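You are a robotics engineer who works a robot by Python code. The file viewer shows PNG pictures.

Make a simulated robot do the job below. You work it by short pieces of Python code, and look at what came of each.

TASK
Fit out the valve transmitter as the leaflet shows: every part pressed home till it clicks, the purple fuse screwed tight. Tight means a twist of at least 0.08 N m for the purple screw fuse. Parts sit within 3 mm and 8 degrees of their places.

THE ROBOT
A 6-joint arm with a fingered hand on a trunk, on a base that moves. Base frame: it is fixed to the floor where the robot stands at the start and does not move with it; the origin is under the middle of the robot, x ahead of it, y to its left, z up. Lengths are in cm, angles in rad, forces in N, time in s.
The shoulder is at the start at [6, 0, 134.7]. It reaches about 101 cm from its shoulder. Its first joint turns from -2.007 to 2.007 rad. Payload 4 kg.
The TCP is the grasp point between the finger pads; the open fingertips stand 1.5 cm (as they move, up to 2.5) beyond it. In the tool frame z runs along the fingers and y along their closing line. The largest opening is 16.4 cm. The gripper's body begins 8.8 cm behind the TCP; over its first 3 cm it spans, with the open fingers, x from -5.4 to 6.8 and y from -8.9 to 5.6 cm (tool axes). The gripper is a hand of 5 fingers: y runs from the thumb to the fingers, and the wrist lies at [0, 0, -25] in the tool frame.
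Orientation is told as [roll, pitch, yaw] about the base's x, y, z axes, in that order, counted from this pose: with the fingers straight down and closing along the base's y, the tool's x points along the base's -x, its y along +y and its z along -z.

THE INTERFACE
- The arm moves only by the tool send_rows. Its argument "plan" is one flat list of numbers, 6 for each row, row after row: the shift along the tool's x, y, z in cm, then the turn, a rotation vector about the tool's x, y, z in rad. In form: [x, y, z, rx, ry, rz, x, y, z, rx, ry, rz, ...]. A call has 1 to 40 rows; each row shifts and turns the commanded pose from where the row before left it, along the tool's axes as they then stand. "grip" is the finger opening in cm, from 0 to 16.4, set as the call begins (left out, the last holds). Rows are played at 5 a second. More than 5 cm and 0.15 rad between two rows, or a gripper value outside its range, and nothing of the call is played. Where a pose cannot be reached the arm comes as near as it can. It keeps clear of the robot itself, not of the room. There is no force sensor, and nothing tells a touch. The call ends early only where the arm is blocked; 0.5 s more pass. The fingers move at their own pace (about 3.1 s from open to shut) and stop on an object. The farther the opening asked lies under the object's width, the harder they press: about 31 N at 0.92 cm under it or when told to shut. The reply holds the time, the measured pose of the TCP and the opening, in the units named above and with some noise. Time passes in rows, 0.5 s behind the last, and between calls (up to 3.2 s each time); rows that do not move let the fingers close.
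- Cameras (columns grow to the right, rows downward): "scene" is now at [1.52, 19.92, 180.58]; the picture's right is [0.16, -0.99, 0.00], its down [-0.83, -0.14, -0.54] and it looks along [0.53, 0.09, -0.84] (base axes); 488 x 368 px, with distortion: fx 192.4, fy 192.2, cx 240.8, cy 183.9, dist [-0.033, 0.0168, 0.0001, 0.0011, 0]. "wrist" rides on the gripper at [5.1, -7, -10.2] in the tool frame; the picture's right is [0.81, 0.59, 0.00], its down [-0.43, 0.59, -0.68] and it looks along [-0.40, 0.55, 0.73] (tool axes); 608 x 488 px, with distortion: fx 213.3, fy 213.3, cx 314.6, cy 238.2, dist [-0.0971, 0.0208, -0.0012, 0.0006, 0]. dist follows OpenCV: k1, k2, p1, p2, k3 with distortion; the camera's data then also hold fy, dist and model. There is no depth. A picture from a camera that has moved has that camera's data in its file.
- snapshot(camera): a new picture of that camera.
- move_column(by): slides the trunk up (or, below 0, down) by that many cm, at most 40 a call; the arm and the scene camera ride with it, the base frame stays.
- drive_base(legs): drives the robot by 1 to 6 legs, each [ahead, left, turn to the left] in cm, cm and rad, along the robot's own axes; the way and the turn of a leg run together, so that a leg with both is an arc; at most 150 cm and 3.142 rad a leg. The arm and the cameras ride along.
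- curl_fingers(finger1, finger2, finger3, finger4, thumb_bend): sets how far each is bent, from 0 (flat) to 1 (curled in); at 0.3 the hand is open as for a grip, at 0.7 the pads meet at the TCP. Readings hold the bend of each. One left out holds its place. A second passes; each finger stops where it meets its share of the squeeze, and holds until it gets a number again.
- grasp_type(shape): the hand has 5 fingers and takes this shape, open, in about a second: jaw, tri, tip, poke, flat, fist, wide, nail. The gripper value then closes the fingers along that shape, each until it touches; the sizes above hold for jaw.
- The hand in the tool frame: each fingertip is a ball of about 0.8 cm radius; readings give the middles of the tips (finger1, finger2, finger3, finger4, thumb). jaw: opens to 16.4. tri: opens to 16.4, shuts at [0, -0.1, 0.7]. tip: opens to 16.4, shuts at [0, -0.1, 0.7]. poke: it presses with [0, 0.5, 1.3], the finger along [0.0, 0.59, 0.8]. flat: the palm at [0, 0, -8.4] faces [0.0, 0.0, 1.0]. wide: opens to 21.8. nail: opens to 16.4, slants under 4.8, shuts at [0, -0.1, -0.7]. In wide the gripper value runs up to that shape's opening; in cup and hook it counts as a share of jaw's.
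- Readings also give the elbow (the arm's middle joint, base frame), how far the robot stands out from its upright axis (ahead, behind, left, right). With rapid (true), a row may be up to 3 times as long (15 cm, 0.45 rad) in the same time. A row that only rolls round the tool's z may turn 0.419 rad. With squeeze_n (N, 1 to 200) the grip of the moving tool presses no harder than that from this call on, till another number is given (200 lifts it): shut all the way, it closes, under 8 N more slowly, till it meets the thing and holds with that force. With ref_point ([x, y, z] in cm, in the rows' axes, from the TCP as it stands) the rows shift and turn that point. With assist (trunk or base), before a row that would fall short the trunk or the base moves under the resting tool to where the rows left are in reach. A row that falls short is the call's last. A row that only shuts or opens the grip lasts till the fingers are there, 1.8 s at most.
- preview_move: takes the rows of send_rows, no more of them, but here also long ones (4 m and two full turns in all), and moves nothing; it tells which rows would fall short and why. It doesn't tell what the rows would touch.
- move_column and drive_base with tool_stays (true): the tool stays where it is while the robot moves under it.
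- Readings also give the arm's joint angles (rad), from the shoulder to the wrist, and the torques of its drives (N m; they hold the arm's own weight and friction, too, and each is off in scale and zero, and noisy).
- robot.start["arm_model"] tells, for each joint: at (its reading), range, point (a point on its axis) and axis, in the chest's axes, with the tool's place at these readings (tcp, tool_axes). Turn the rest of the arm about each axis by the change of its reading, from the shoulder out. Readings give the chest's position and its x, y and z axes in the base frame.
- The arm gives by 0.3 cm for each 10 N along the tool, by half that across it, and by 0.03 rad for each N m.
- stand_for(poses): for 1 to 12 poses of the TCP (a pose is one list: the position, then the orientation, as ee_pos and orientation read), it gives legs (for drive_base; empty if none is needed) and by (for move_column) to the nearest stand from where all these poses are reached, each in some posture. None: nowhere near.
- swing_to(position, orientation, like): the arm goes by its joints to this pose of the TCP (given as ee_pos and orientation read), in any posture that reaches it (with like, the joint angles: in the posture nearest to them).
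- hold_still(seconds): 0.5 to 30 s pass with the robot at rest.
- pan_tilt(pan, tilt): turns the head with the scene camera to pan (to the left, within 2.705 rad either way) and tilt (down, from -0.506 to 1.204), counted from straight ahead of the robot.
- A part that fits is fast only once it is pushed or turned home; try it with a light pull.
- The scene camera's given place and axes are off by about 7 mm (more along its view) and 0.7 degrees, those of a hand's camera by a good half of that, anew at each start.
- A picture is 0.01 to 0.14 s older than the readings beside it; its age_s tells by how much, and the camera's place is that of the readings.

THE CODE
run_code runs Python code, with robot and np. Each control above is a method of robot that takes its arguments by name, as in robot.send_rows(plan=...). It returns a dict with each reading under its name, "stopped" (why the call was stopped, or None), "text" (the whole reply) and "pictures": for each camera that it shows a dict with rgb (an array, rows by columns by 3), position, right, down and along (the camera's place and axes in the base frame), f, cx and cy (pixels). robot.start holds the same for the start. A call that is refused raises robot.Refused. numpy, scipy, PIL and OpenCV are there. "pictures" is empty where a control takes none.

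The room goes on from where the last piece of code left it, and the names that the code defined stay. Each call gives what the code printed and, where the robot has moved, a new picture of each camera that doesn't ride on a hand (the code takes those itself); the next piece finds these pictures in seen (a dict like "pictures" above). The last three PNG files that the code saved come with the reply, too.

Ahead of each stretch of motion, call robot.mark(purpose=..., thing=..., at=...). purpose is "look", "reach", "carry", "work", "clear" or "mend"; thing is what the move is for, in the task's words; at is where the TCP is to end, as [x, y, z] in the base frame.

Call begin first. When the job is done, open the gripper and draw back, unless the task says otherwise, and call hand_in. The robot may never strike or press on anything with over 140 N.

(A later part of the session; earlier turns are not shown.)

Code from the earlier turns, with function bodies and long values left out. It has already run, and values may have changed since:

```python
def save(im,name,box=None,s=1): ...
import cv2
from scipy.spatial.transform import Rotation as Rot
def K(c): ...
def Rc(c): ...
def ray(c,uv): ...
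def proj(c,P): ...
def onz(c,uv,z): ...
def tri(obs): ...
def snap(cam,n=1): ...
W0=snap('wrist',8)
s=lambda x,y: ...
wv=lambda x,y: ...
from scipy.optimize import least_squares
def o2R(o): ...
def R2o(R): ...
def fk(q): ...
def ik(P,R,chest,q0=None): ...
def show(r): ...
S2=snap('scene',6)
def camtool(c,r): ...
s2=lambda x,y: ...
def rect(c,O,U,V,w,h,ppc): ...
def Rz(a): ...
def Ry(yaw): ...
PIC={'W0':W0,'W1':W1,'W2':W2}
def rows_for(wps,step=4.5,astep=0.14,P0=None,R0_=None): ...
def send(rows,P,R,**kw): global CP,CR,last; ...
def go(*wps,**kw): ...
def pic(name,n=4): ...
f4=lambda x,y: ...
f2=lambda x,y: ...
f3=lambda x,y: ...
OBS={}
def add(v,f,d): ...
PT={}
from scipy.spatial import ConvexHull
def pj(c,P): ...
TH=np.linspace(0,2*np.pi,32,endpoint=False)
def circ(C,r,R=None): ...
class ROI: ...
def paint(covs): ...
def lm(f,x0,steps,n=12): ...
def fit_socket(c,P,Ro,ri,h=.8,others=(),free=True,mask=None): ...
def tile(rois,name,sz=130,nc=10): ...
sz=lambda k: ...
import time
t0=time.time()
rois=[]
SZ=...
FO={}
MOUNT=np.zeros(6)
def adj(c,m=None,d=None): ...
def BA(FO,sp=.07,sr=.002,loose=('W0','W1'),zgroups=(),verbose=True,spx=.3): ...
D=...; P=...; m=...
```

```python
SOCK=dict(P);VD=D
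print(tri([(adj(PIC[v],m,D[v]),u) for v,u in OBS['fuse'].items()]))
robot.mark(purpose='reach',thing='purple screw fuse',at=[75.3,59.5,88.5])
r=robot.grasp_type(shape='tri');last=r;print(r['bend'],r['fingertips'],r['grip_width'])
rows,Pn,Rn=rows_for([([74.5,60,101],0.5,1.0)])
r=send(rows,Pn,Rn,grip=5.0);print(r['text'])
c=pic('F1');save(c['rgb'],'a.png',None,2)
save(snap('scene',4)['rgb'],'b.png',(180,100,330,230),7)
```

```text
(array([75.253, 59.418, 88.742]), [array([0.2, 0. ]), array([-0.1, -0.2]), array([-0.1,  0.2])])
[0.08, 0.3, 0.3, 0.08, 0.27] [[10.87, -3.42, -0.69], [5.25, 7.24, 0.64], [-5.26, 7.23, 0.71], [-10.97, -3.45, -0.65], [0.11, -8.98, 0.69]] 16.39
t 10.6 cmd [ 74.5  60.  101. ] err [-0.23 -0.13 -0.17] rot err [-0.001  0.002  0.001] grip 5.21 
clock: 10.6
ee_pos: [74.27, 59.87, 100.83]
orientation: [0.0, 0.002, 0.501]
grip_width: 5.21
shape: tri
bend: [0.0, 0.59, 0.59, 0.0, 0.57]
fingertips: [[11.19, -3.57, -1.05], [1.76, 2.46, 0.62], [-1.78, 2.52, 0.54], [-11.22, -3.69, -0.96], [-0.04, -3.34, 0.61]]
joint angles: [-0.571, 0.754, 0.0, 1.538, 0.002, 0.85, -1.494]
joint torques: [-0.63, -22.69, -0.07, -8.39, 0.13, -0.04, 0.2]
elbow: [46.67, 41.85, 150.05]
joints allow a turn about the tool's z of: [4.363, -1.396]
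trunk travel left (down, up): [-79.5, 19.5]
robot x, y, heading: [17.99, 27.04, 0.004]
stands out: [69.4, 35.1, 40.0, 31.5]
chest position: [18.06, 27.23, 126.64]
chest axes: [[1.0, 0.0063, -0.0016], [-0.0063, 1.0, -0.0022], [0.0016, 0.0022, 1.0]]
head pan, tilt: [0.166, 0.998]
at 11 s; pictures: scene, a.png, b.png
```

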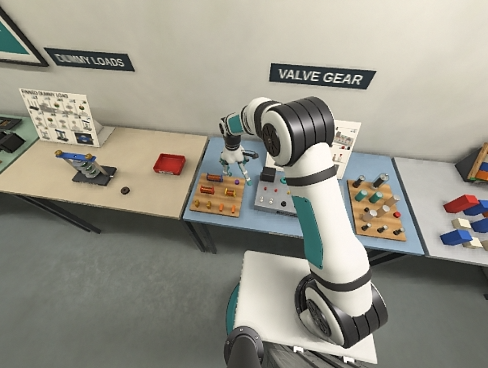

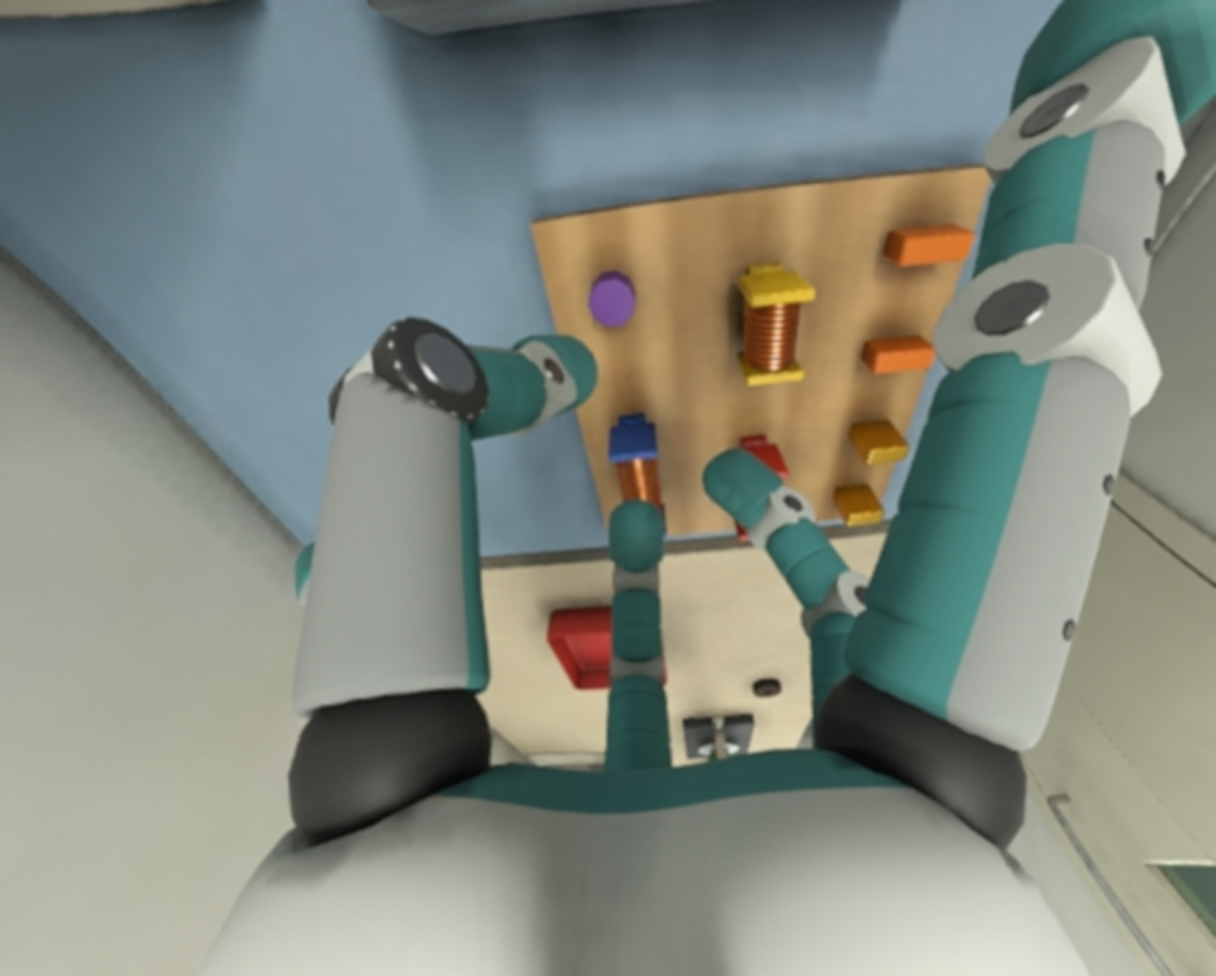

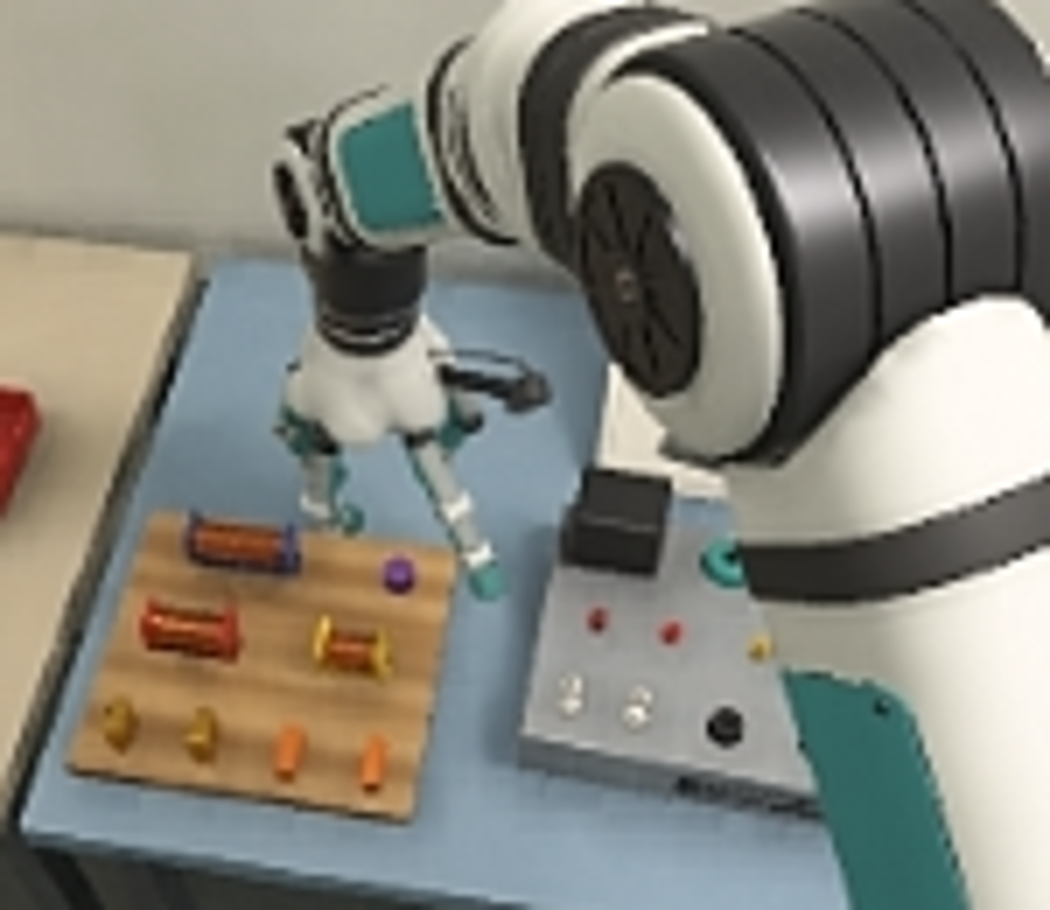

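```python
def cam(v): return adj(PIC[v],MOUNT,VD.get(v))
def cyl(C,r,h,R=None,r2=None):   # C = middle of top face
    R=np.eye(3) if R is None else R;C=np.array(C,float)
    return ('cyl',circ(C,r,R),circ(C-R[:,2]*h,r if r2 is None else r2,R),R[:,2])
def box(C,sx,sy,h,R=None):
    R=np.eye(3) if R is None else R;C=np.array(C,float)
    t=np.array([[1,1,0],[-1,1,0],[-1,-1,0],[1,-1,0]])*[sx/2,sy/2,0]@R.T+C
    return ('box',t,t-R[:,2]*h,R[:,2])
def layers(roi,prims):
    cv=[];kinds=[];cp=roi.c['position']
    for kind,t,b,n in prims:
        hull=roi.cov(np.r_[t,b])
        if kind=='cyl':
            cv.append(hull);kinds.append('w')
            if (cp-t.mean(0))@n>0: cv.append(roi.cov(t));kinds.append('f')
            elif (cp-b.mean(0))@n<0: cv.append(roi.cov(b));kinds.append('f')
            else: cv.append(hull*0);kinds.append('f')
        else:
            ctr=(t.mean(0)+b.mean(0))/2;fs=[np.array([t[i],t[(i+1)%4],b[(i+1)%4],b[i]]) for i in range(4)]+[t]
            cv.append(hull);kinds.append('f')
            vis=[(cp-F.mean(0))@(F.mean(0)-ctr)>0 for F in fs];first=True
            for F,v in zip(fs,vis):
                if v and not first: cv.append(roi.cov(F)*hull)
                else: cv.append(hull*0)
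                if v: first=False
                kinds.append('f')
    return cv,kinds
def render_res(roi,prims,wt,sig=1.05,quad=True):
    cv,kinds=layers(roi,prims);L=[roi.down(m,sig) for m in paint(cv)];X,Y=roi.X,roi.Y
    B=L+[L[0]*X,L[0]*Y,L[0]*X*X,L[0]*X*Y,L[0]*Y*Y,L[0]*cv2.GaussianBlur(1-L[0],(0,0),4)]
    for l,k in zip(L[1:],kinds):
        if k=='w': B+=[l*X,l*Y]+([l*X*X,l*X*Y,l*Y*Y] if quad else [])
    return roi.solve(B,wt)
def mkroi(c,prims,pad=5,mask=None):
    uv=pj(c,np.vstack([np.r_[p[1],p[2]] for p in prims]));roi=ROI(c,(*(uv.min(0)-pad-1),*(uv.max(0)+pad+2)))
    sd=np.min([roi.sd(np.r_[p[1],p[2]]) for p in prims],0);wt=roi.down(np.clip(pad-sd,0,1),.5)
    if mask is not None: x0,y0,x1,y1=roi.box;wt=wt*mask[y0:y1,x0:x1]
    return roi,wt
def fitm(model,x0,steps,cams,masks=None,pad=5,rounds=2,prior=None,n=10):
    x=np.array(x0,float)
    for rd in range(rounds):
        RW=[mkroi(c,model(x),pad,None if masks is None else masks[i]) for i,c in enumerate(cams)]
        def f(x):
            pr=model(x);r=np.concatenate([render_res(r,pr,w) for r,w in RW]);r=r/np.sqrt(1+np.abs(r)/12)
            return r if prior is None else np.r_[r,prior(x)]
        x,e=lm(f,x,steps,n)
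    for r,w in RW: r.model=r.model*w[...,None]
    return x,e,[r for r,w in RW]
def overlay(c,prims,name,box_,s=6,pts=()):
    x0,y0,x1,y1=box_;I=cv2.resize(c['rgb'][y0:y1,x0:x1],None,fx=s,fy=s,interpolation=cv2.INTER_CUBIC)
    T=lambda P:np.round(((pj(c,P)-[x0,y0]+.5)*s-.5)*16).astype(np.int32)
    for kind,t,b,n in prims:
        cv2.polylines(I,[T(t)],True,(0,255,0),1,cv2.LINE_AA,4);cv2.polylines(I,[cv2.convexHull(T(np.r_[t,b]))],True,(255,0,255),1,cv2.LINE_AA,4)
    for p in pts: cv2.circle(I,tuple(int(a) for a in T(np.array(p))[0]),48,(255,255,0),1,cv2.LINE_AA,4)
    if name: save(I,name)
    return I
mf=lambda x:[cyl(x[:3],x[3],x[4])]
x,e,rs=fitm(mf,[75.25,59.42,88.7,.9,1.5],[.02]*5,[cam(v) for v in('L1','L2','L3','F1')]);print(x,e);tile(rs,'a.png',200,4);FUSE=x
save(PIC['F1']['rgb'],'b.png',(250,70,510,280),5)
save(PIC['L3']['rgb'],'c.png',(260,60,460,270),6)
```

```text
[75.116 59.076 89.261  1.164  1.556] 2.563975740672645
at 11 s; pictures: a.png, b.png, c.png
```

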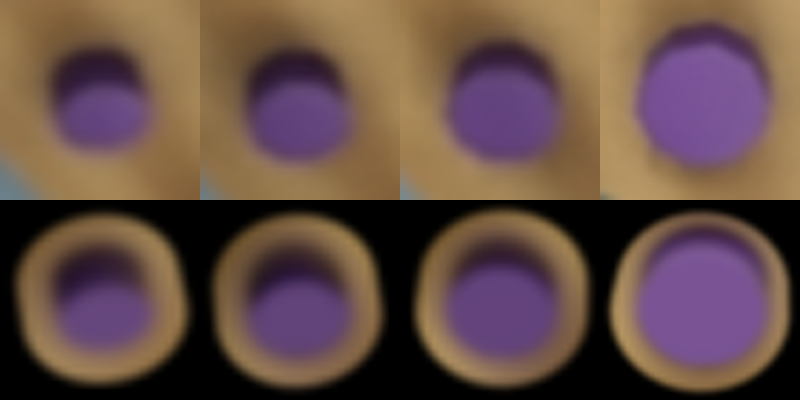

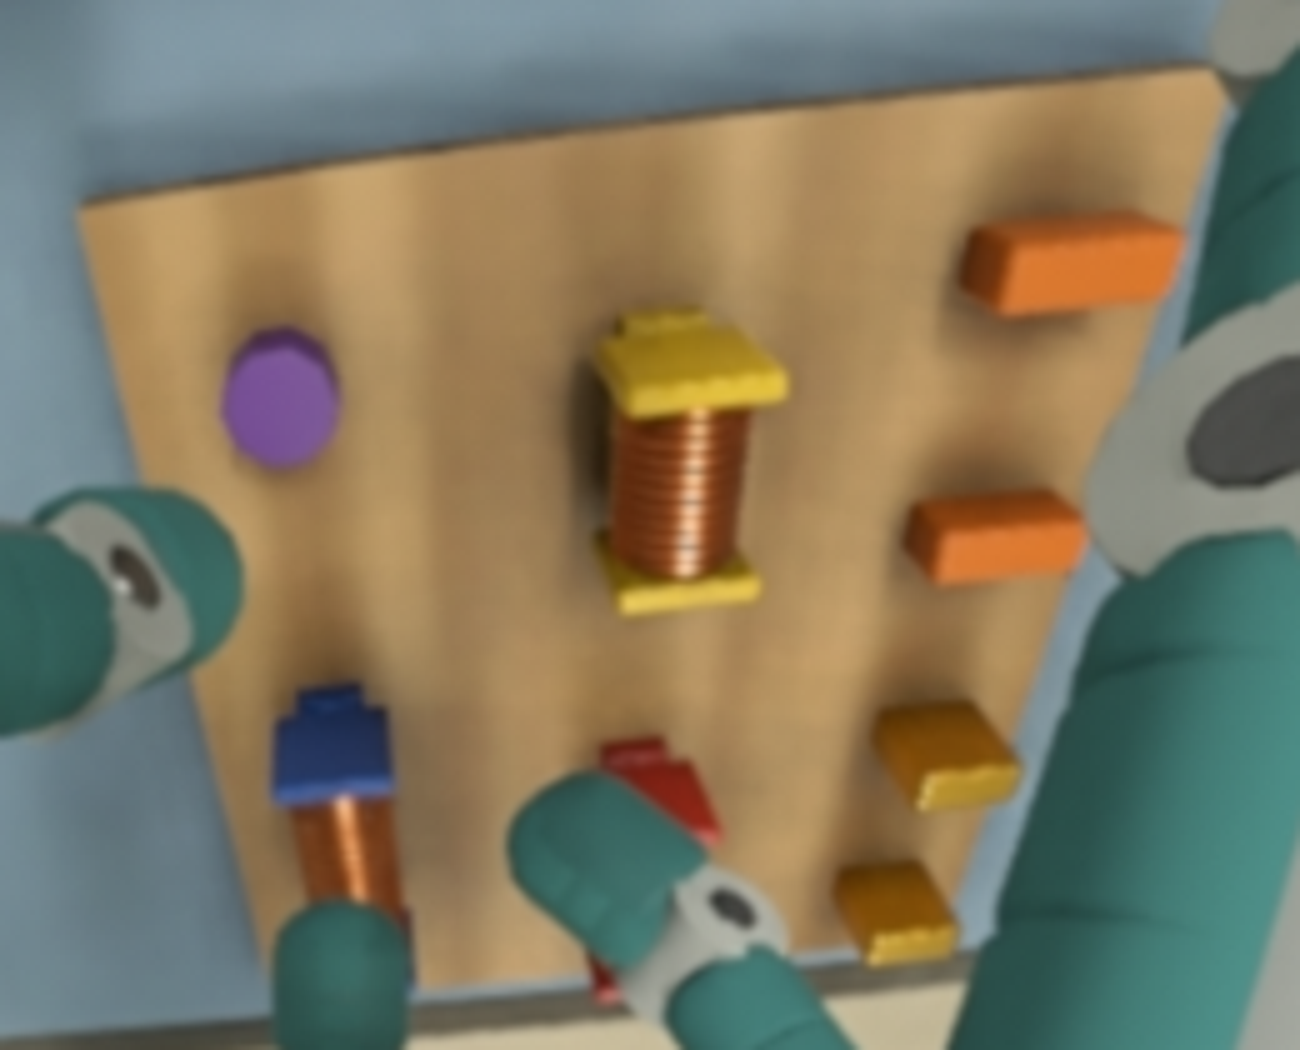

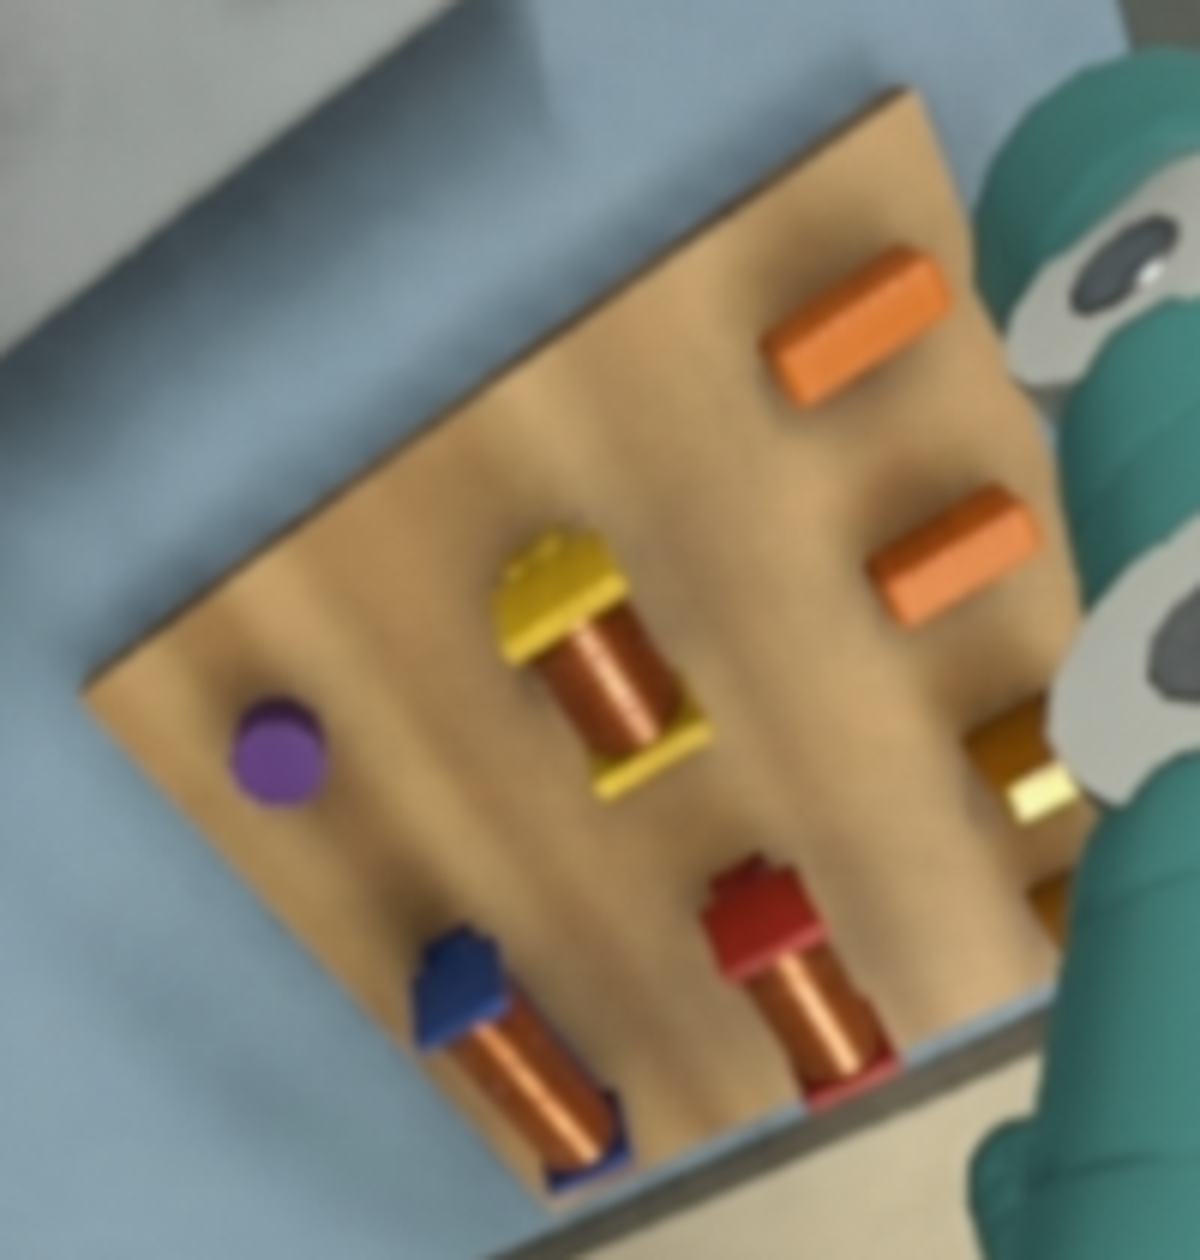

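```python
S3=seen['scene'] if 'scene' in seen else None
S3=snap('scene',8)
save(S3['rgb'],'a.png',(335,160,425,250),12)
save(S2['rgb'],'b.png',(335,160,425,250),12)
save(W0['rgb'],'c.png',(95,25,300,230),6)
```

```text
at 11 s; pictures: a.png, b.png, c.png
```

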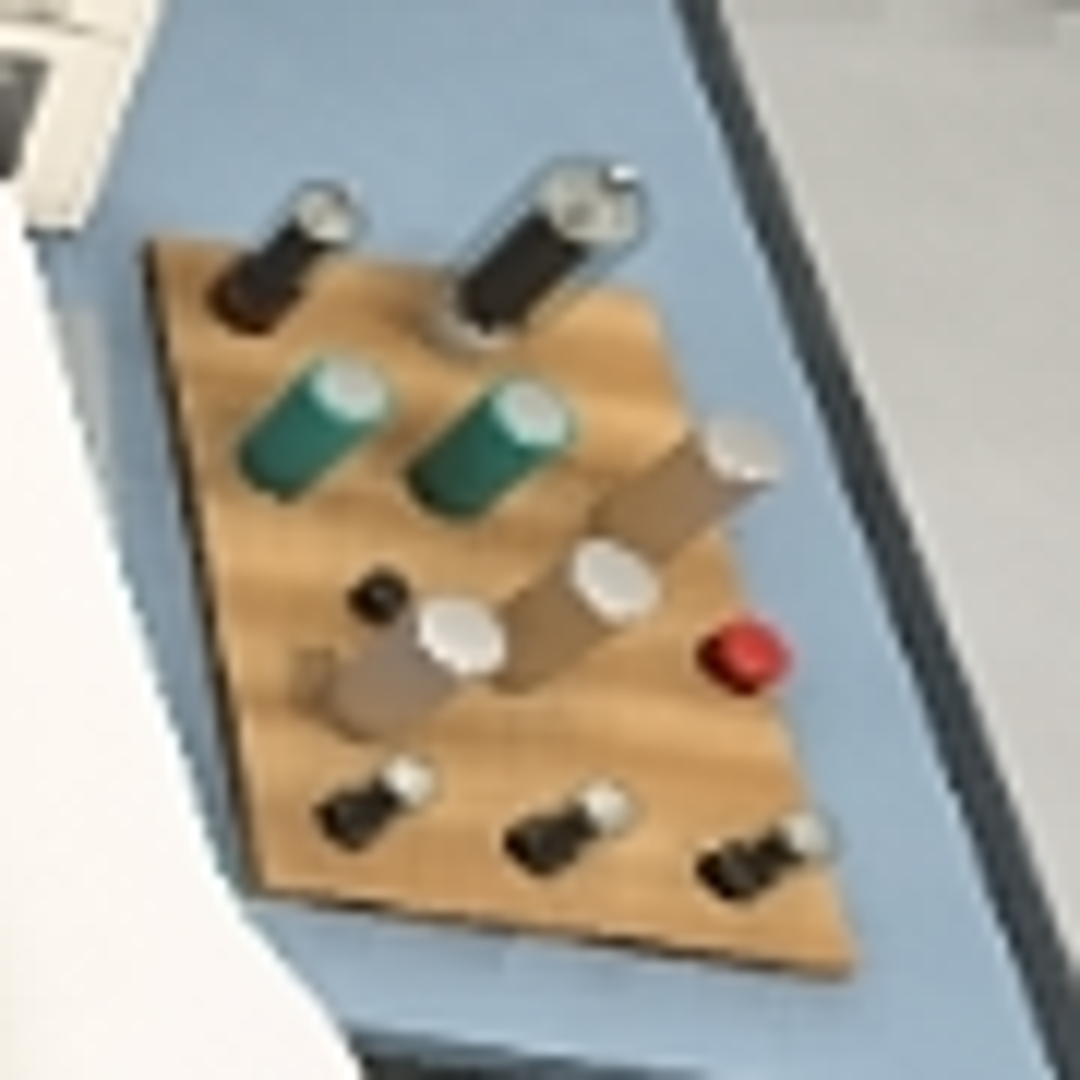

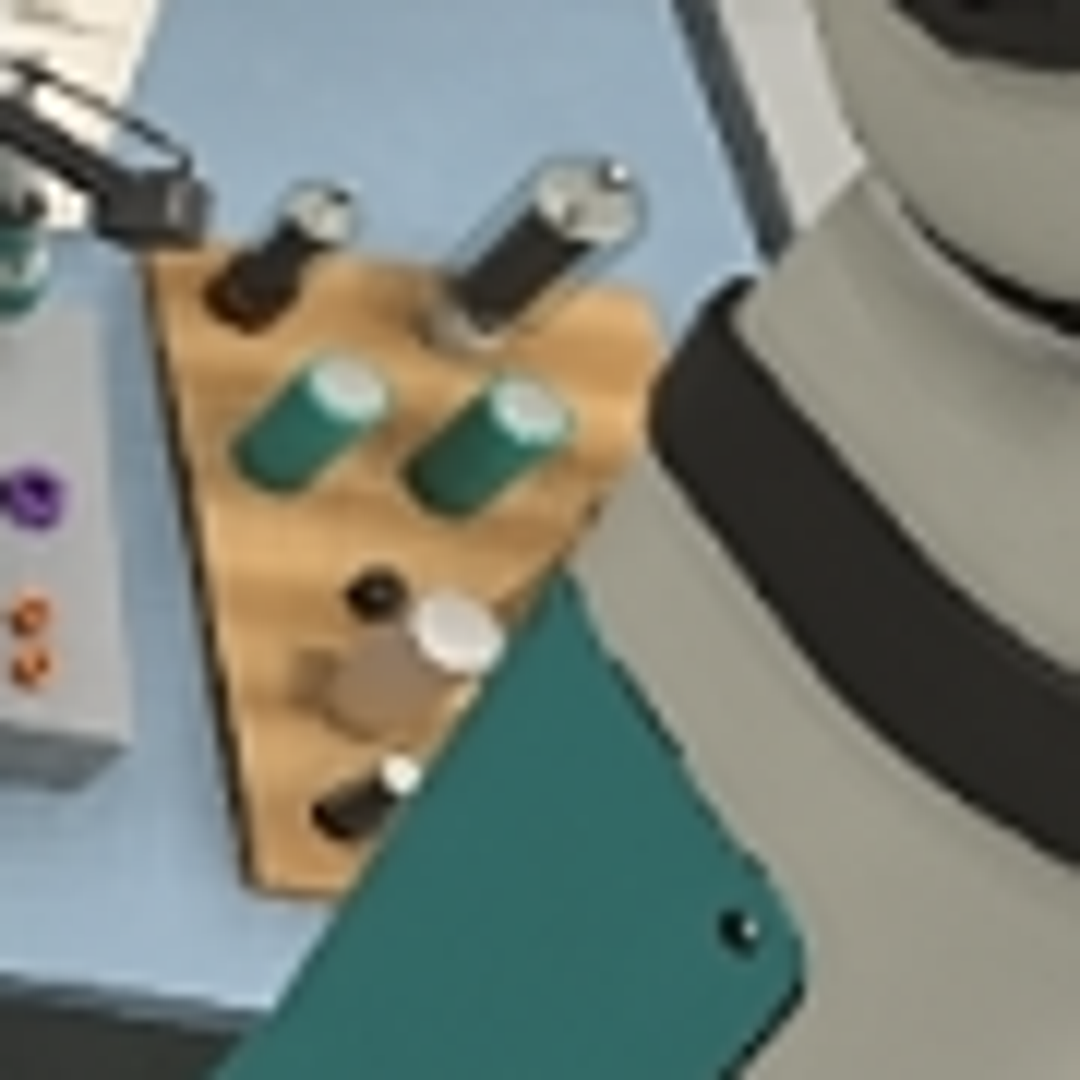

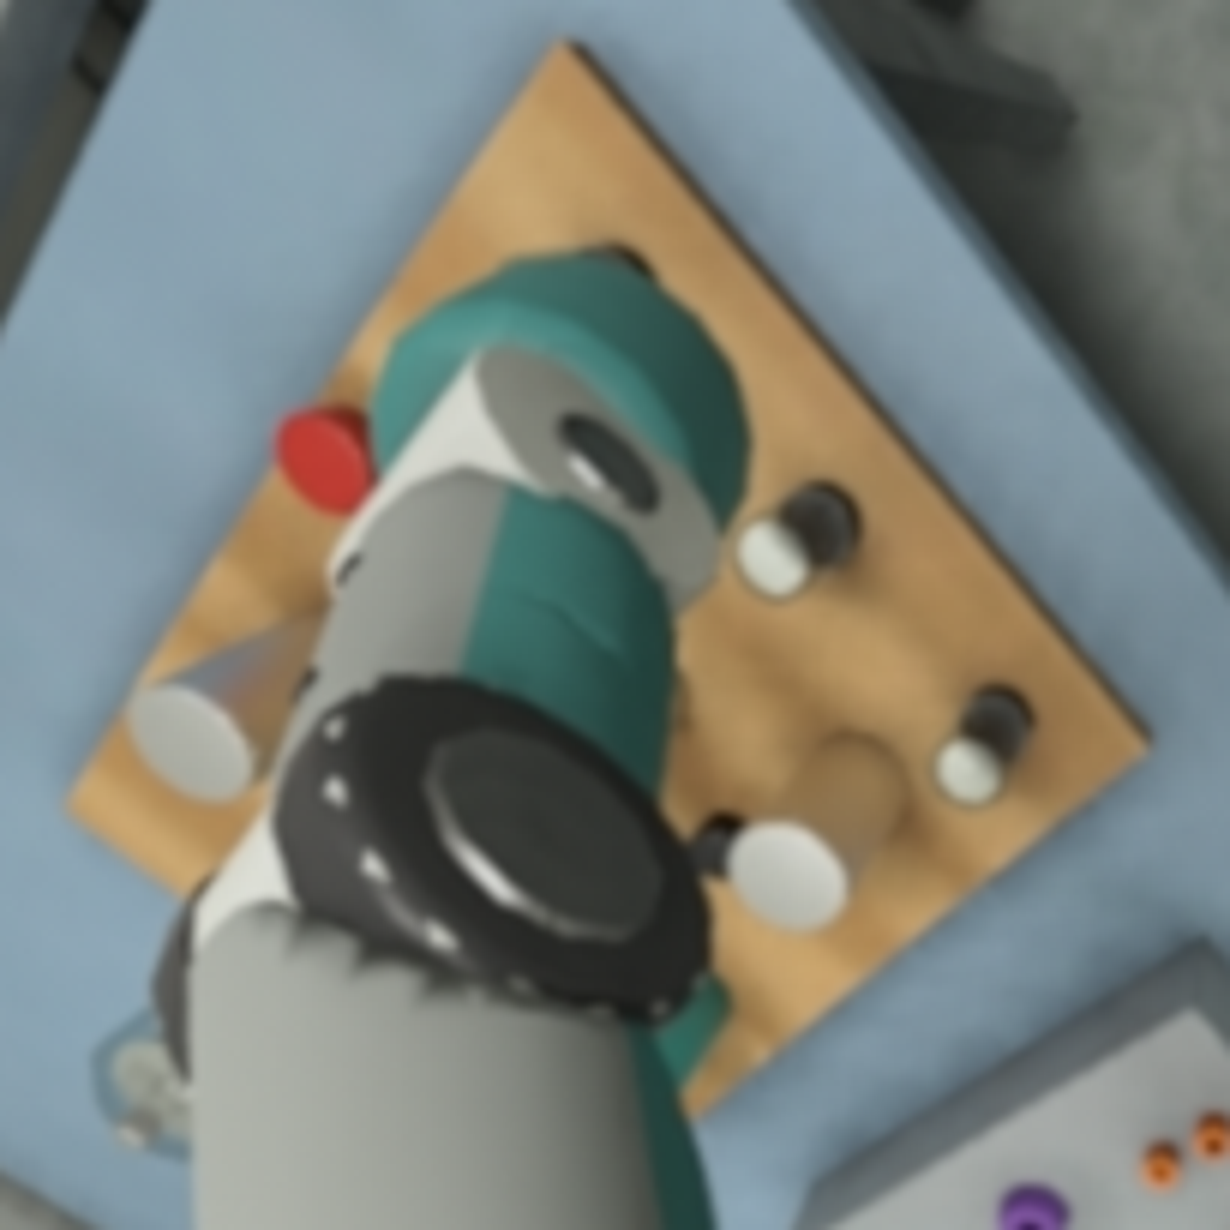

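```python
g12=lambda x,y:(335+(x+.5)/12-.5,160+(y+.5)/12-.5)
g4=lambda x,y:(130+(x+.5)/4-.5,70+(y+.5)/4-.5)
g6=lambda x,y:(95+(x+.5)/6-.5,25+(y+.5)/6-.5)
ob=dict(pur=g12(36,494),o2b=g12(32,612),o2f=g12(32,662),white=g4(804,469),brown=g4(728,457),t2=g4(615,437),r2=g4(540,472),r1=g4(582,479),k3=g4(613,533),k2=g4(666,543),k1=g4(721,552),b1=g4(715,504))
def f(m): return np.r_[np.concatenate([pj(adj(S2,m),SOCK[k])[0]-u for k,u in ob.items()])/.4,m[:3]/.012,m[3:]/.7]
SM=least_squares(f,np.zeros(6)).x;print(SM,np.abs(f(SM)).max())
Sc=adj(S3,SM);w0=cam('W0')
for n,a,b in [('shieldL top',g12(462,635),g6(787,876)),('shieldR top',g12(742,450),g6(191,742)),('valveL top',g12(408,775),g6(968,770)),('valveM top',g12(607,800),g6(773,558)),('redcap',g12(755,655),g6(322,462)),('corner',g12(268,885),g6(1147,746)),('corner2',g12(856,965),g6(562,40)),('bigtop',g12(622,175),g6(130,1133))]:
    print(n,*tri([(Sc,a),(w0,b)]))
for n,a in dict(brown=g12(250,300),white=g12(470,320),tealL=g12(278,462),tealR=g12(450,485),blackcap=g12(376,600),shL=g12(375,700),shM=g12(525,650),shR=g12(630,530),vL=g12(345,820),vM=g12(535,848),vR=g12(730,872)).items(): print(n,onz(Sc,a,87.6))
for n,a in dict(tealL=g12(350,390),tealR=g12(532,412),shM=g12(615,580),brown=g12(328,212)).items(): print(n,[onz(Sc,a,z) for z in(94,96,98)])
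```

```text
[ 0.009  0.005  0.013 -0.735 -0.385 -1.54 ] 33.41456391512267
shieldL top [63.147 -4.51  96.404] [array([ 0. , -0.1]), array([ 0.2, -0.2])]
shieldR top [ 72.379 -16.41   96.954] [array([-0.3,  0.4]), array([-1.4,  0.6])]
valveL top [58.573 -3.204 93.576] [array([-0. , -0.2]), array([ 0.3, -0.3])]
valveM top [58.336 -9.831 94.223] [array([-0. , -0.1]), array([ 0.2, -0.2])]
redcap [ 66.573 -18.667  92.011] [array([ 0. , -0.2]), array([ 0.4, -0.3])]
corner [55.607  0.09  88.999] [array([-0.1, -0.5]), array([ 0.9, -1. ])]
corner2 [ 55.121 -19.93   90.575] [array([-0.2, -0.6]), array([ 0.9, -1.8])]
bigtop [ 82.122 -11.961 100.609] [array([-0.6,  0.6]), array([-2.4,  0.9])]
brown [83.831 -4.423 87.6  ]
white [ 84.279 -14.093  87.6  ]
tealL [75.384 -4.244 87.6  ]
tealR [ 75.368 -11.404  87.6  ]
blackcap [69.227 -7.184 87.6  ]
shL [64.58 -6.28 87.6 ]
shM [ 67.823 -12.844  87.6  ]
shR [ 74.3   -18.553  87.6  ]
vL [59.131 -4.13  87.6  ]
vM [ 59.085 -11.308  87.6  ]
vR [ 59.243 -18.618  87.6  ]
tealL [array([75.124, -3.9  , 94.   ]), array([73.716, -2.611, 96.   ]), array([72.309, -1.322, 98.   ])]
tealR [array([ 75.202, -11.06 ,  94.   ]), array([73.793, -9.592, 96.   ]), array([72.383, -8.124, 98.   ])]
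shM [array([ 67.817, -12.515,  94.   ]), array([ 66.592, -11.011,  96.   ]), array([65.367, -9.507, 98.   ])]
brown [array([84.209, -4.649, 94.   ]), array([82.574, -3.341, 96.   ]), array([80.94 , -2.034, 98.   ])]
at 11 s; pictures: none, as the robot has not moved
```

```python
ob['b2']=ob.pop('b1')
SM=least_squares(f,np.zeros(6)).x;print(SM,np.abs(f(SM)).max())
Sc=adj(S3,SM)
for n,a,b in [('shieldL top',g12(462,635),g6(787,876)),('shieldR top',g12(742,450),g6(191,742)),('valveL top',g12(408,775),g6(968,770)),('valveM top',g12(607,800),g6(773,558)),('redcap',g12(755,655),g6(322,462)),('corner',g12(268,885),g6(1147,746)),('corner2',g12(856,965),g6(562,40)),('bigtop',g12(622,175),g6(130,1133))]:
    print(n,*tri([(Sc,a),(w0,b)]))
for n,a in dict(brown=g12(250,300),white=g12(470,320),tealL=g12(278,462),tealR=g12(450,485),blackcap=g12(376,600),shL=g12(375,700),shM=g12(525,650),shR=g12(630,530),vL=g12(345,820),vM=g12(535,848),vR=g12(730,872)).items(): print(n,onz(Sc,a,87.6))
for n,a in dict(tealL=g12(350,390),tealR=g12(532,412),shM=g12(615,580),brown=g12(328,212)).items(): print(n,[onz(Sc,a,z) for z in(94,96,98)])
```

```text
[ 0.009 -0.003  0.01  -0.075 -0.261 -0.105] 1.2665659443754862
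shieldL top [64.138 -4.353 94.922] [array([-0., -0.]), array([-0.,  0.])]
shieldR top [ 74.2   -16.937  94.732] [array([-0., -0.]), array([-0.,  0.])]
valveL top [59.375 -2.996 92.192] [array([-0. ,  0.2]), array([-0.4,  0.5])]
valveM top [59.386 -9.938 92.343] [array([-0. ,  0.4]), array([-0.7,  0.8])]
redcap [ 68.499 -19.576  89.079] [array([ 0. , -0.1]), array([ 0.3, -0.2])]
corner [56.231  0.38  87.838] [array([-0.,  0.]), array([-0.,  0.])]
corner2 [ 56.382 -20.77   87.85 ] [array([0.1, 0.3]), array([-0.4,  1. ])]
bigtop [ 83.506 -11.975  99.224] [array([-0., -0.]), array([ 0., -0.])]
brown [83.734 -3.231 87.6  ]
white [ 84.204 -12.695  87.6  ]
tealL [75.44  -3.112 87.6  ]
tealR [ 75.449 -10.123  87.6  ]
blackcap [69.405 -6.033 87.6  ]
shL [64.839 -5.179 87.6  ]
shM [ 68.049 -11.584  87.6  ]
shR [ 74.426 -17.126  87.6  ]
vL [59.479 -3.109 87.6  ]
vM [ 59.465 -10.139  87.6  ]
vR [ 59.651 -17.292  87.6  ]
tealL [array([75.107, -2.733, 94.   ]), array([73.697, -1.467, 96.   ]), array([72.286, -0.2  , 98.   ])]
tealR [array([75.207, -9.733, 94.   ]), array([73.794, -8.289, 96.   ]), array([72.382, -6.844, 98.   ])]
shM [array([ 67.974, -11.205,  94.   ]), array([66.745, -9.724, 96.   ]), array([65.516, -8.242, 98.   ])]
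brown [array([84.016, -3.405, 94.   ]), array([82.38 , -2.121, 96.   ]), array([80.743, -0.838, 98.   ])]
at 11 s; pictures: none, as the robot has not moved
```

```python
CT_p=np.array([5.13,-7.03,-10.2])
def toolpose(c):
    R=Rc(c)@CT_R.T;return c['position']-R@CT_p,R
CT_R=Rot.from_matrix([camtool(PIC[v],PIC[v]['r'])[1] for v in('L1','L2','L3','F1')]+[camtool(W0,robot.start)[1]]).mean().as_matrix();print(CT_R)
def fkr(r):
    p,R=fk(r['joint angles']);A=np.array(r['chest axes']).T
    return np.array(r['chest position'])+A@p,A@R
def rv(Ra,Rb): return Rot.from_matrix(Ra@Rb.T).as_rotvec()
def rep(v):
    c=PIC[v];p,R=toolpose(c);pf,Rf=fkr(c['r'])
    print(v,'cam-cmd',p-c['CP'],np.round(rv(R,c['CR']),4),'| ee-cam',c['r']['ee_pos']-p,np.round(rv(o2R(c['r']['orientation']),R),4),'| fk-cam',pf-p,np.round(rv(Rf,R),4))
print(list(last.keys()))
go(([75.3,59.15,93.0],0.5,2.7),grip=3.9);c=pic('F2')
print(last['fingertips'])
save(c['rgb'],'a.png',(200,90,450,330),5)
```

```text
[[ 0.808 -0.433 -0.399]
 [ 0.589  0.595  0.547]
 [ 0.001 -0.677  0.736]]
['stopped', 'text', 'clock', 'ee_pos', 'orientation', 'grip_width', 'shape', 'bend', 'fingertips', 'joint angles', 'joint torques', 'elbow', "joints allow a turn about the tool's z of", 'trunk travel left (down, up)', 'robot x, y, heading', 'stands out', 'chest position', 'chest axes', 'head pan, tilt', 'pictures']
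t 11.8 cmd [75.3  59.15 93.  ] err [-0.28 -0.01 -0.32] rot err [ 0.001  0.003 -0.   ] grip 3.79 
[[10.98, -3.64, -0.79], [1.5, 1.98, 0.54], [-1.55, 2.06, 0.62], [-11.07, -3.58, -0.75], [-0.07, -2.52, 0.57]]
at 12 s; pictures: scene, a.png
```

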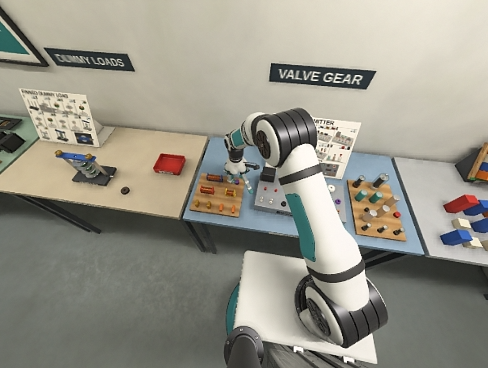

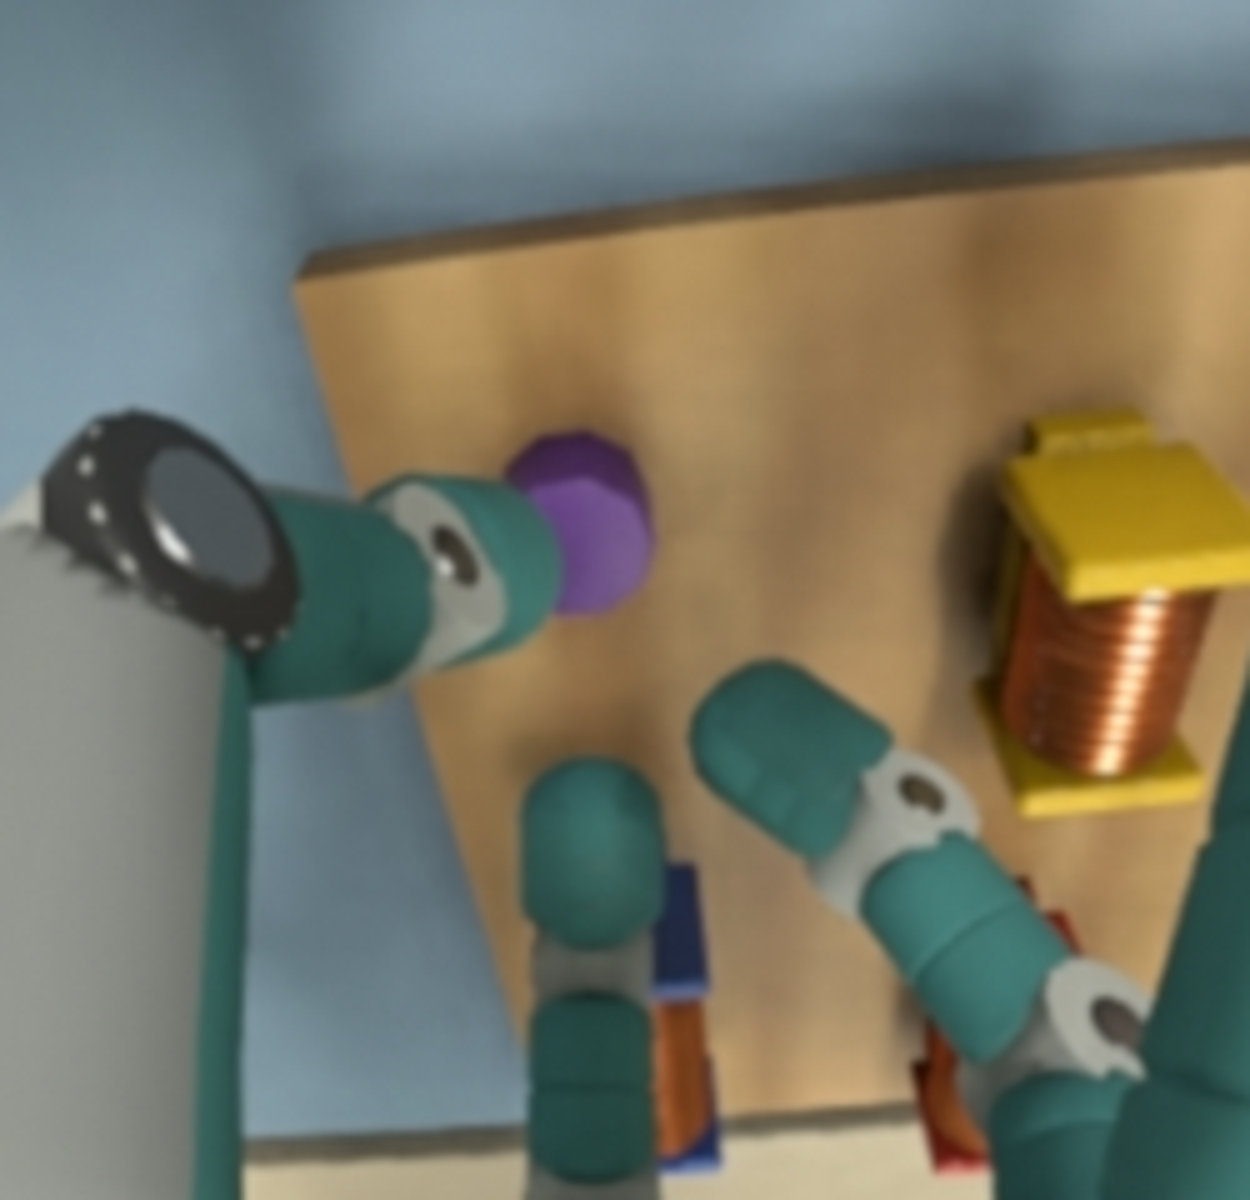

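```python
for v in('L1','L2','L3','F1','F2'): rep(v)
def toolcam(c,m=None):
    o=dict(c);o['position']=CT_p.copy();o['right'],o['down'],o['along']=CT_R.T;return adj(o,m)
def tipedge(c,T,dirv,r=.85,span=1.25,m=None):
    tc=toolcam(c,m);u0=pj(tc,T)[0];d=np.array(T)-tc['position'];rp=c['f']*r/np.linalg.norm(d)
    im=c['rgb'].astype(np.float32);g=im[...,1]-im[...,0]
    from scipy.ndimage import map_coordinates
    pts=[]
    for a in dirv+np.linspace(-span,span,25):
        s_=np.arange(rp*.5,rp*2.0,.1);X=u0[0]+s_*np.cos(a);Y=u0[1]+s_*np.sin(a)
        v=map_coordinates(g,[Y,X],order=3);i=np.argmin(np.gradient(v));pts.append([X[i],Y[i]])
    pts=np.array(pts);D=np.array([ray(toolcam(c,np.zeros(6)),p) for p in pts])
    def ff(x):
        n=x[:3]/np.linalg.norm(x[:3]);return np.r_[(np.arccos(D@n)-x[3])*213,np.linalg.norm(x[:3])-1]
    s_=least_squares(ff,np.r_[d/np.linalg.norm(d),r/np.linalg.norm(d)],loss='cauchy',f_scale=.3)
    n=s_.x[:3];return pj(toolcam(c,np.zeros(6)),CT_p+n*10)[0],s_.x[3]*np.linalg.norm(d),u0,np.median(np.abs(ff(s_.x)))
for v,fi,a in [('F2',2,-1.57),('F2',1,-2.4),('F2',4,-.3),('F1',2,-1.57),('F1',1,-2.4),('F1',4,-.3),('L3',2,-1.57),('L2',2,-1.57),('L3',4,-1.3),('L3',0,-1.8)]:
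    c=PIC[v];print(v,fi,c['r']['fingertips'][fi],*tipedge(c,c['r']['fingertips'][fi],a,span=1.2 if not(v=='L3' and fi!=2) else .9))
```

```text
L1 cam-cmd [-0.14  -0.064  0.051] [-0.004  0.004 -0.001] | ee-cam [-0.05   0.024  0.059] [ 0.002 -0.001 -0.001] | fk-cam [-0.091 -0.131  0.154] [ 0.002 -0.004 -0.   ]
L2 cam-cmd [-0.137 -0.015  0.127] [-0.005  0.005 -0.003] | ee-cam [0.077 0.005 0.013] [-0.001 -0.     0.002] | fk-cam [-0.203 -0.011  0.034] [-0.001 -0.002  0.001]
L3 cam-cmd [-0.159  0.141  0.212] [-0.006  0.005 -0.003] | ee-cam [-0.051 -0.121 -0.072] [0. 0. 0.] | fk-cam [-0.251 -0.104  0.017] [ 0.002 -0.004 -0.002]
F1 cam-cmd [-0.232 -0.199 -0.169] [-0.001  0.002  0.001] | ee-cam [ 0.002  0.069 -0.001] [-0.    -0.     0.001] | fk-cam [-0.192  0.047  0.047] [ 0.001 -0.    -0.001]
F2 cam-cmd [-0.383  0.008 -0.159] [0.001 0.004 0.002] | ee-cam [ 0.103 -0.018 -0.161] [ 0.    -0.001 -0.002] | fk-cam [-0.077 -0.103  0.006] [ 0.001 -0.004 -0.002]
F2 2 [-1.55, 2.06, 0.62] [317.741 257.69 ] 1.2070607583197828 [314.06  251.492] 0.1589504511587091
F2 1 [1.5, 1.98, 0.54] [355.068 239.266] 1.173435577561076 [350.043 233.115] 0.1856519121112282
F2 4 [-0.07, -2.52, 0.57] [294.271 203.096] 1.0464098240004014 [288.382 198.009] 0.13758397449337934
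F1 2 [-1.78, 2.52, 0.54] [317.804 264.652] 1.1272906911311142 [315.208 256.981] 0.11556692244949483
F1 1 [1.76, 2.46, 0.62] [357.041 235.034] 0.4368227938687059 [356.701 234.937] 0.03664635754893559
F1 4 [-0.04, -3.34, 0.61] [279.726 186.197] 1.0414196807810123 [279.471 187.407] 0.07405338608150844
L3 2 [-5.26, 7.23, 0.71] [315.953 299.999] 0.6600411343739393 [314.669 297.423] 0.10550509080032151
L2 2 [-5.26, 7.23, 0.71] [314.724 297.246] 0.40900735067890037 [314.669 297.423] 0.11001924110142525
L3 4 [0.11, -8.98, 0.69] [196.573  91.723] 0.8734255926113895 [199.012  96.364] 0.17966787140849003
L3 0 [8.47, -2.8, 0.75] [436.968  91.102] 0.5600897903985418 [429.601  97.773] 1.0336350604040732
at 12 s; pictures: none, as the robot has not moved
```

```python
from scipy.ndimage import map_coordinates
def edges(c,u0,rp,a0,a1,n=15):
    im=c['rgb'].astype(np.float32);g=im[...,1]-im[...,0];pts=[]
    for a in np.linspace(a0,a1,n):
        s_=np.arange(rp-4,rp+4,.1);X=u0[0]+s_*np.cos(a);Y=u0[1]+s_*np.sin(a)
        v=map_coordinates(g,[Y,X],order=3);i=np.argmin(np.gradient(v));pts.append([X[i],Y[i]])
    return np.array(pts)
h5=lambda x,y:np.array([200+(x+.5)/5-.5,90+(y+.5)/5-.5])
TE=[('F2',2,edges(PIC['F2'],h5(592,828),14.2,-3.0,-.15)),('F2',1,edges(PIC['F2'],h5(768,738),15.4,-3.7,-1.1)),('F2',4,edges(PIC['F2'],h5(478,560),17,-1.1,1.0)),
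('F1',2,edges(PIC['F1'],f2(637,529),13.6,-3.0,-.15)),('F1',1,edges(PIC['F1'],f2(736,481),15.4,-3.7,-1.1)),('F1',4,edges(PIC['F1'],f2(560,372),18.5,-1.1,1.0)),
('W2',2,edges(PIC['W2'],f2(634,608),10.4,-3.0,-.15)),('L1',2,edges(PIC['L1'],f2(634,608),10.4,-3.0,-.15))]
def tipres(x,m3=None):
    m=np.r_[MOUNT[:3] if m3 is None else m3,x[:3]];out=[]
    for v,fi,pts in TE:
        tc=toolcam(PIC[v],m);T=np.array(PIC[v]['r']['fingertips'][fi]) if v!='W2' else np.array([-5.26,7.23,.71])
        d=T-tc['position'];n=np.linalg.norm(d);D=np.array([ray(tc,p) for p in pts])
        out.append((np.arccos(D@d/n)-np.arcsin(x[3]/n))*213)
    return out
s_=least_squares(lambda x:np.concatenate(tipres(x)),[0,0,0,.9],loss='cauchy',f_scale=.7);print(s_.x)
for t,o in zip(TE,tipres(s_.x)): print(t[:2],np.round(o,1))
m=np.r_[0,0,0,s_.x[:3]];c=PIC['F2'];tc=toolcam(c,m)
I=cv2.resize(c['rgb'][160:300,255:395],None,fx=8,fy=8,interpolation=cv2.INTER_CUBIC)
for fi in(1,2,4):
    T=np.array(c['r']['fingertips'][fi]);u=(pj(tc,T)[0]-[255,160]+.5)*8
    cv2.circle(I,(int(u[0]),int(u[1])),int(8*213*s_.x[3]/np.linalg.norm(T-tc['position'])),(255,255,0),1)
for v,fi,pts in TE[:3]:
    for p in pts: cv2.circle(I,tuple(int(a) for a in (p-[255,160]+.5)*8),2,(255,0,0),-1)
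save(I,'a.png')
```

```text
[-0.204 -0.298  1.473  0.96 ]
('F2', 2) [-0.5  0.3  0.5  1.2  1.7  1.7  1.5  1.6  1.8  2.1  1.3  2.4  2.1  1.4  1.2]
('F2', 1) [ 2.8  3.1  3.1  3.8  4.   3.4  2.7  2.3  1.6  1.3  1.1  0.8 -0.3 -0.9 -1.9]
('F2', 4) [-0.7  0.1  0.8  1.7  2.1  3.2  3.7  4.8  5.2  5.4  6.1  6.2  6.1  6.1  6.1]
('F1', 2) [-0.7  0.   0.5  0.4 -0.1 -0.2 -0.3 -0.4 -0.7 -0.6 -0.4 -0.7 -0.8 -0.5 -0.7]
('F1', 1) [-2.1 -2.3 -2.3 -1.8 -2.  -2.  -2.3 -2.3 -2.3 -1.7 -0.9 -0.5  0.1  0.3  0.5]
('F1', 4) [-0.2 -0.4 -0.3 -0.  -0.   0.1  0.2  0.2  0.3  0.2  0.1 -0.1 -0.2 -0.4 -0.4]
('W2', 2) [-0.8  0.8  0.5 -0.5 -0.4  0.3  4.6  2.6  3.5  3.7 -0.2 -0.3 -1.7 -1.8 -2.7]
('L1', 2) [-1.   0.1  0.  -0.  -1.5 -1.2  0.8  1.5  1.6  0.1 -1.3 -0.3 -0.5 -0.9  1. ]
at 12 s; pictures: a.png
```

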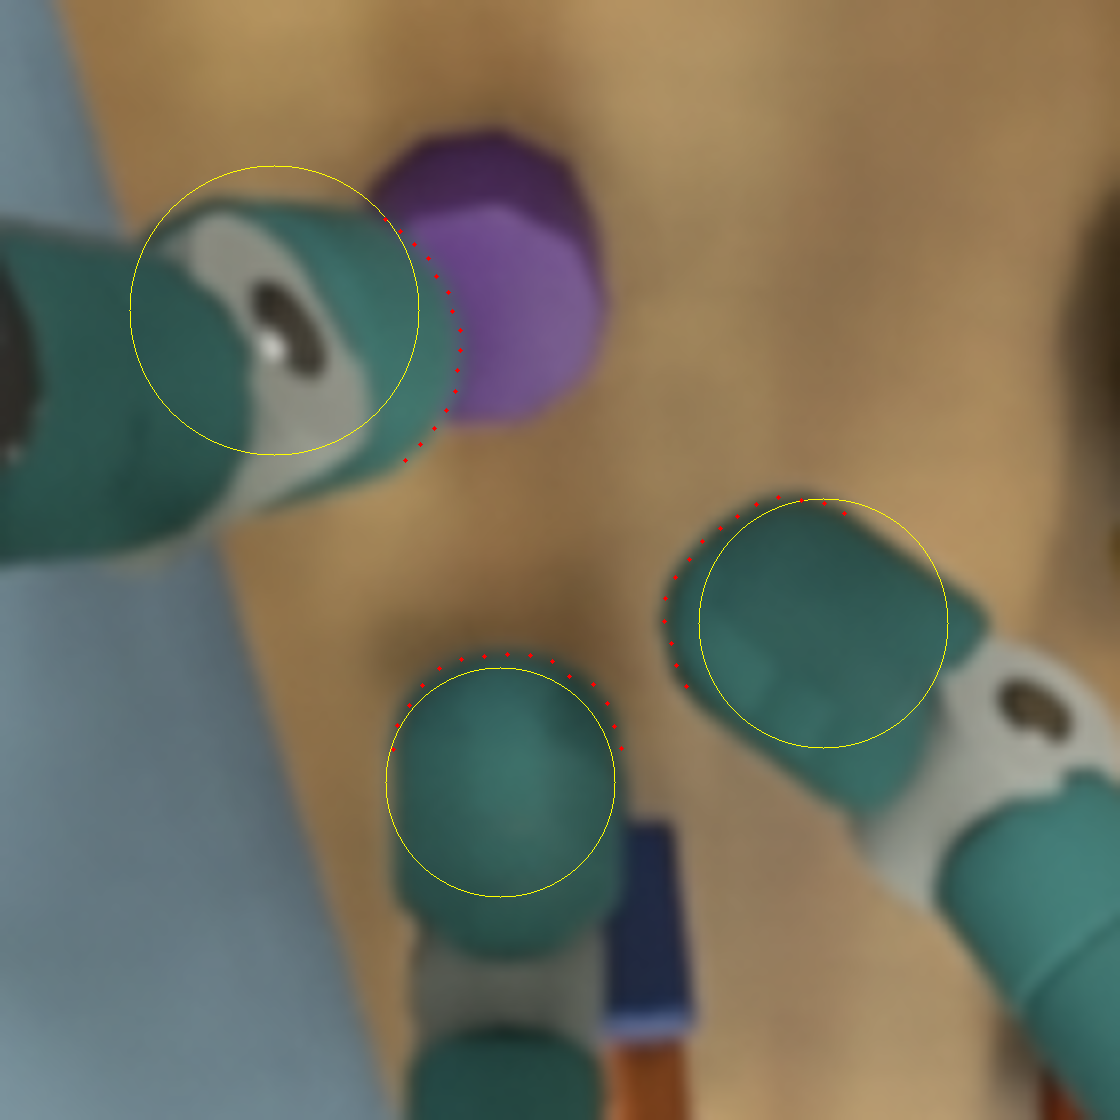

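```python
r=robot.snapshot(camera='wrist');print(r['taken'],r['pictures']['wrist']['age_s'])
c=pic('F2b');print(c['position']-PIC['F2']['position'],np.round(rv(Rc(c),Rc(PIC['F2'])),4),PIC['F2']['age_s'],c['age_s'])
d=np.abs(c['rgb'].astype(float)-PIC['F2']['rgb']).sum(2)
save(np.clip(d*3,0,255).astype(np.uint8),'a.png',None,2)
```

```text
0.117
[0. 0. 0.] [-0. -0. -0.] 0.117 0.117
at 12 s; pictures: a.png
```

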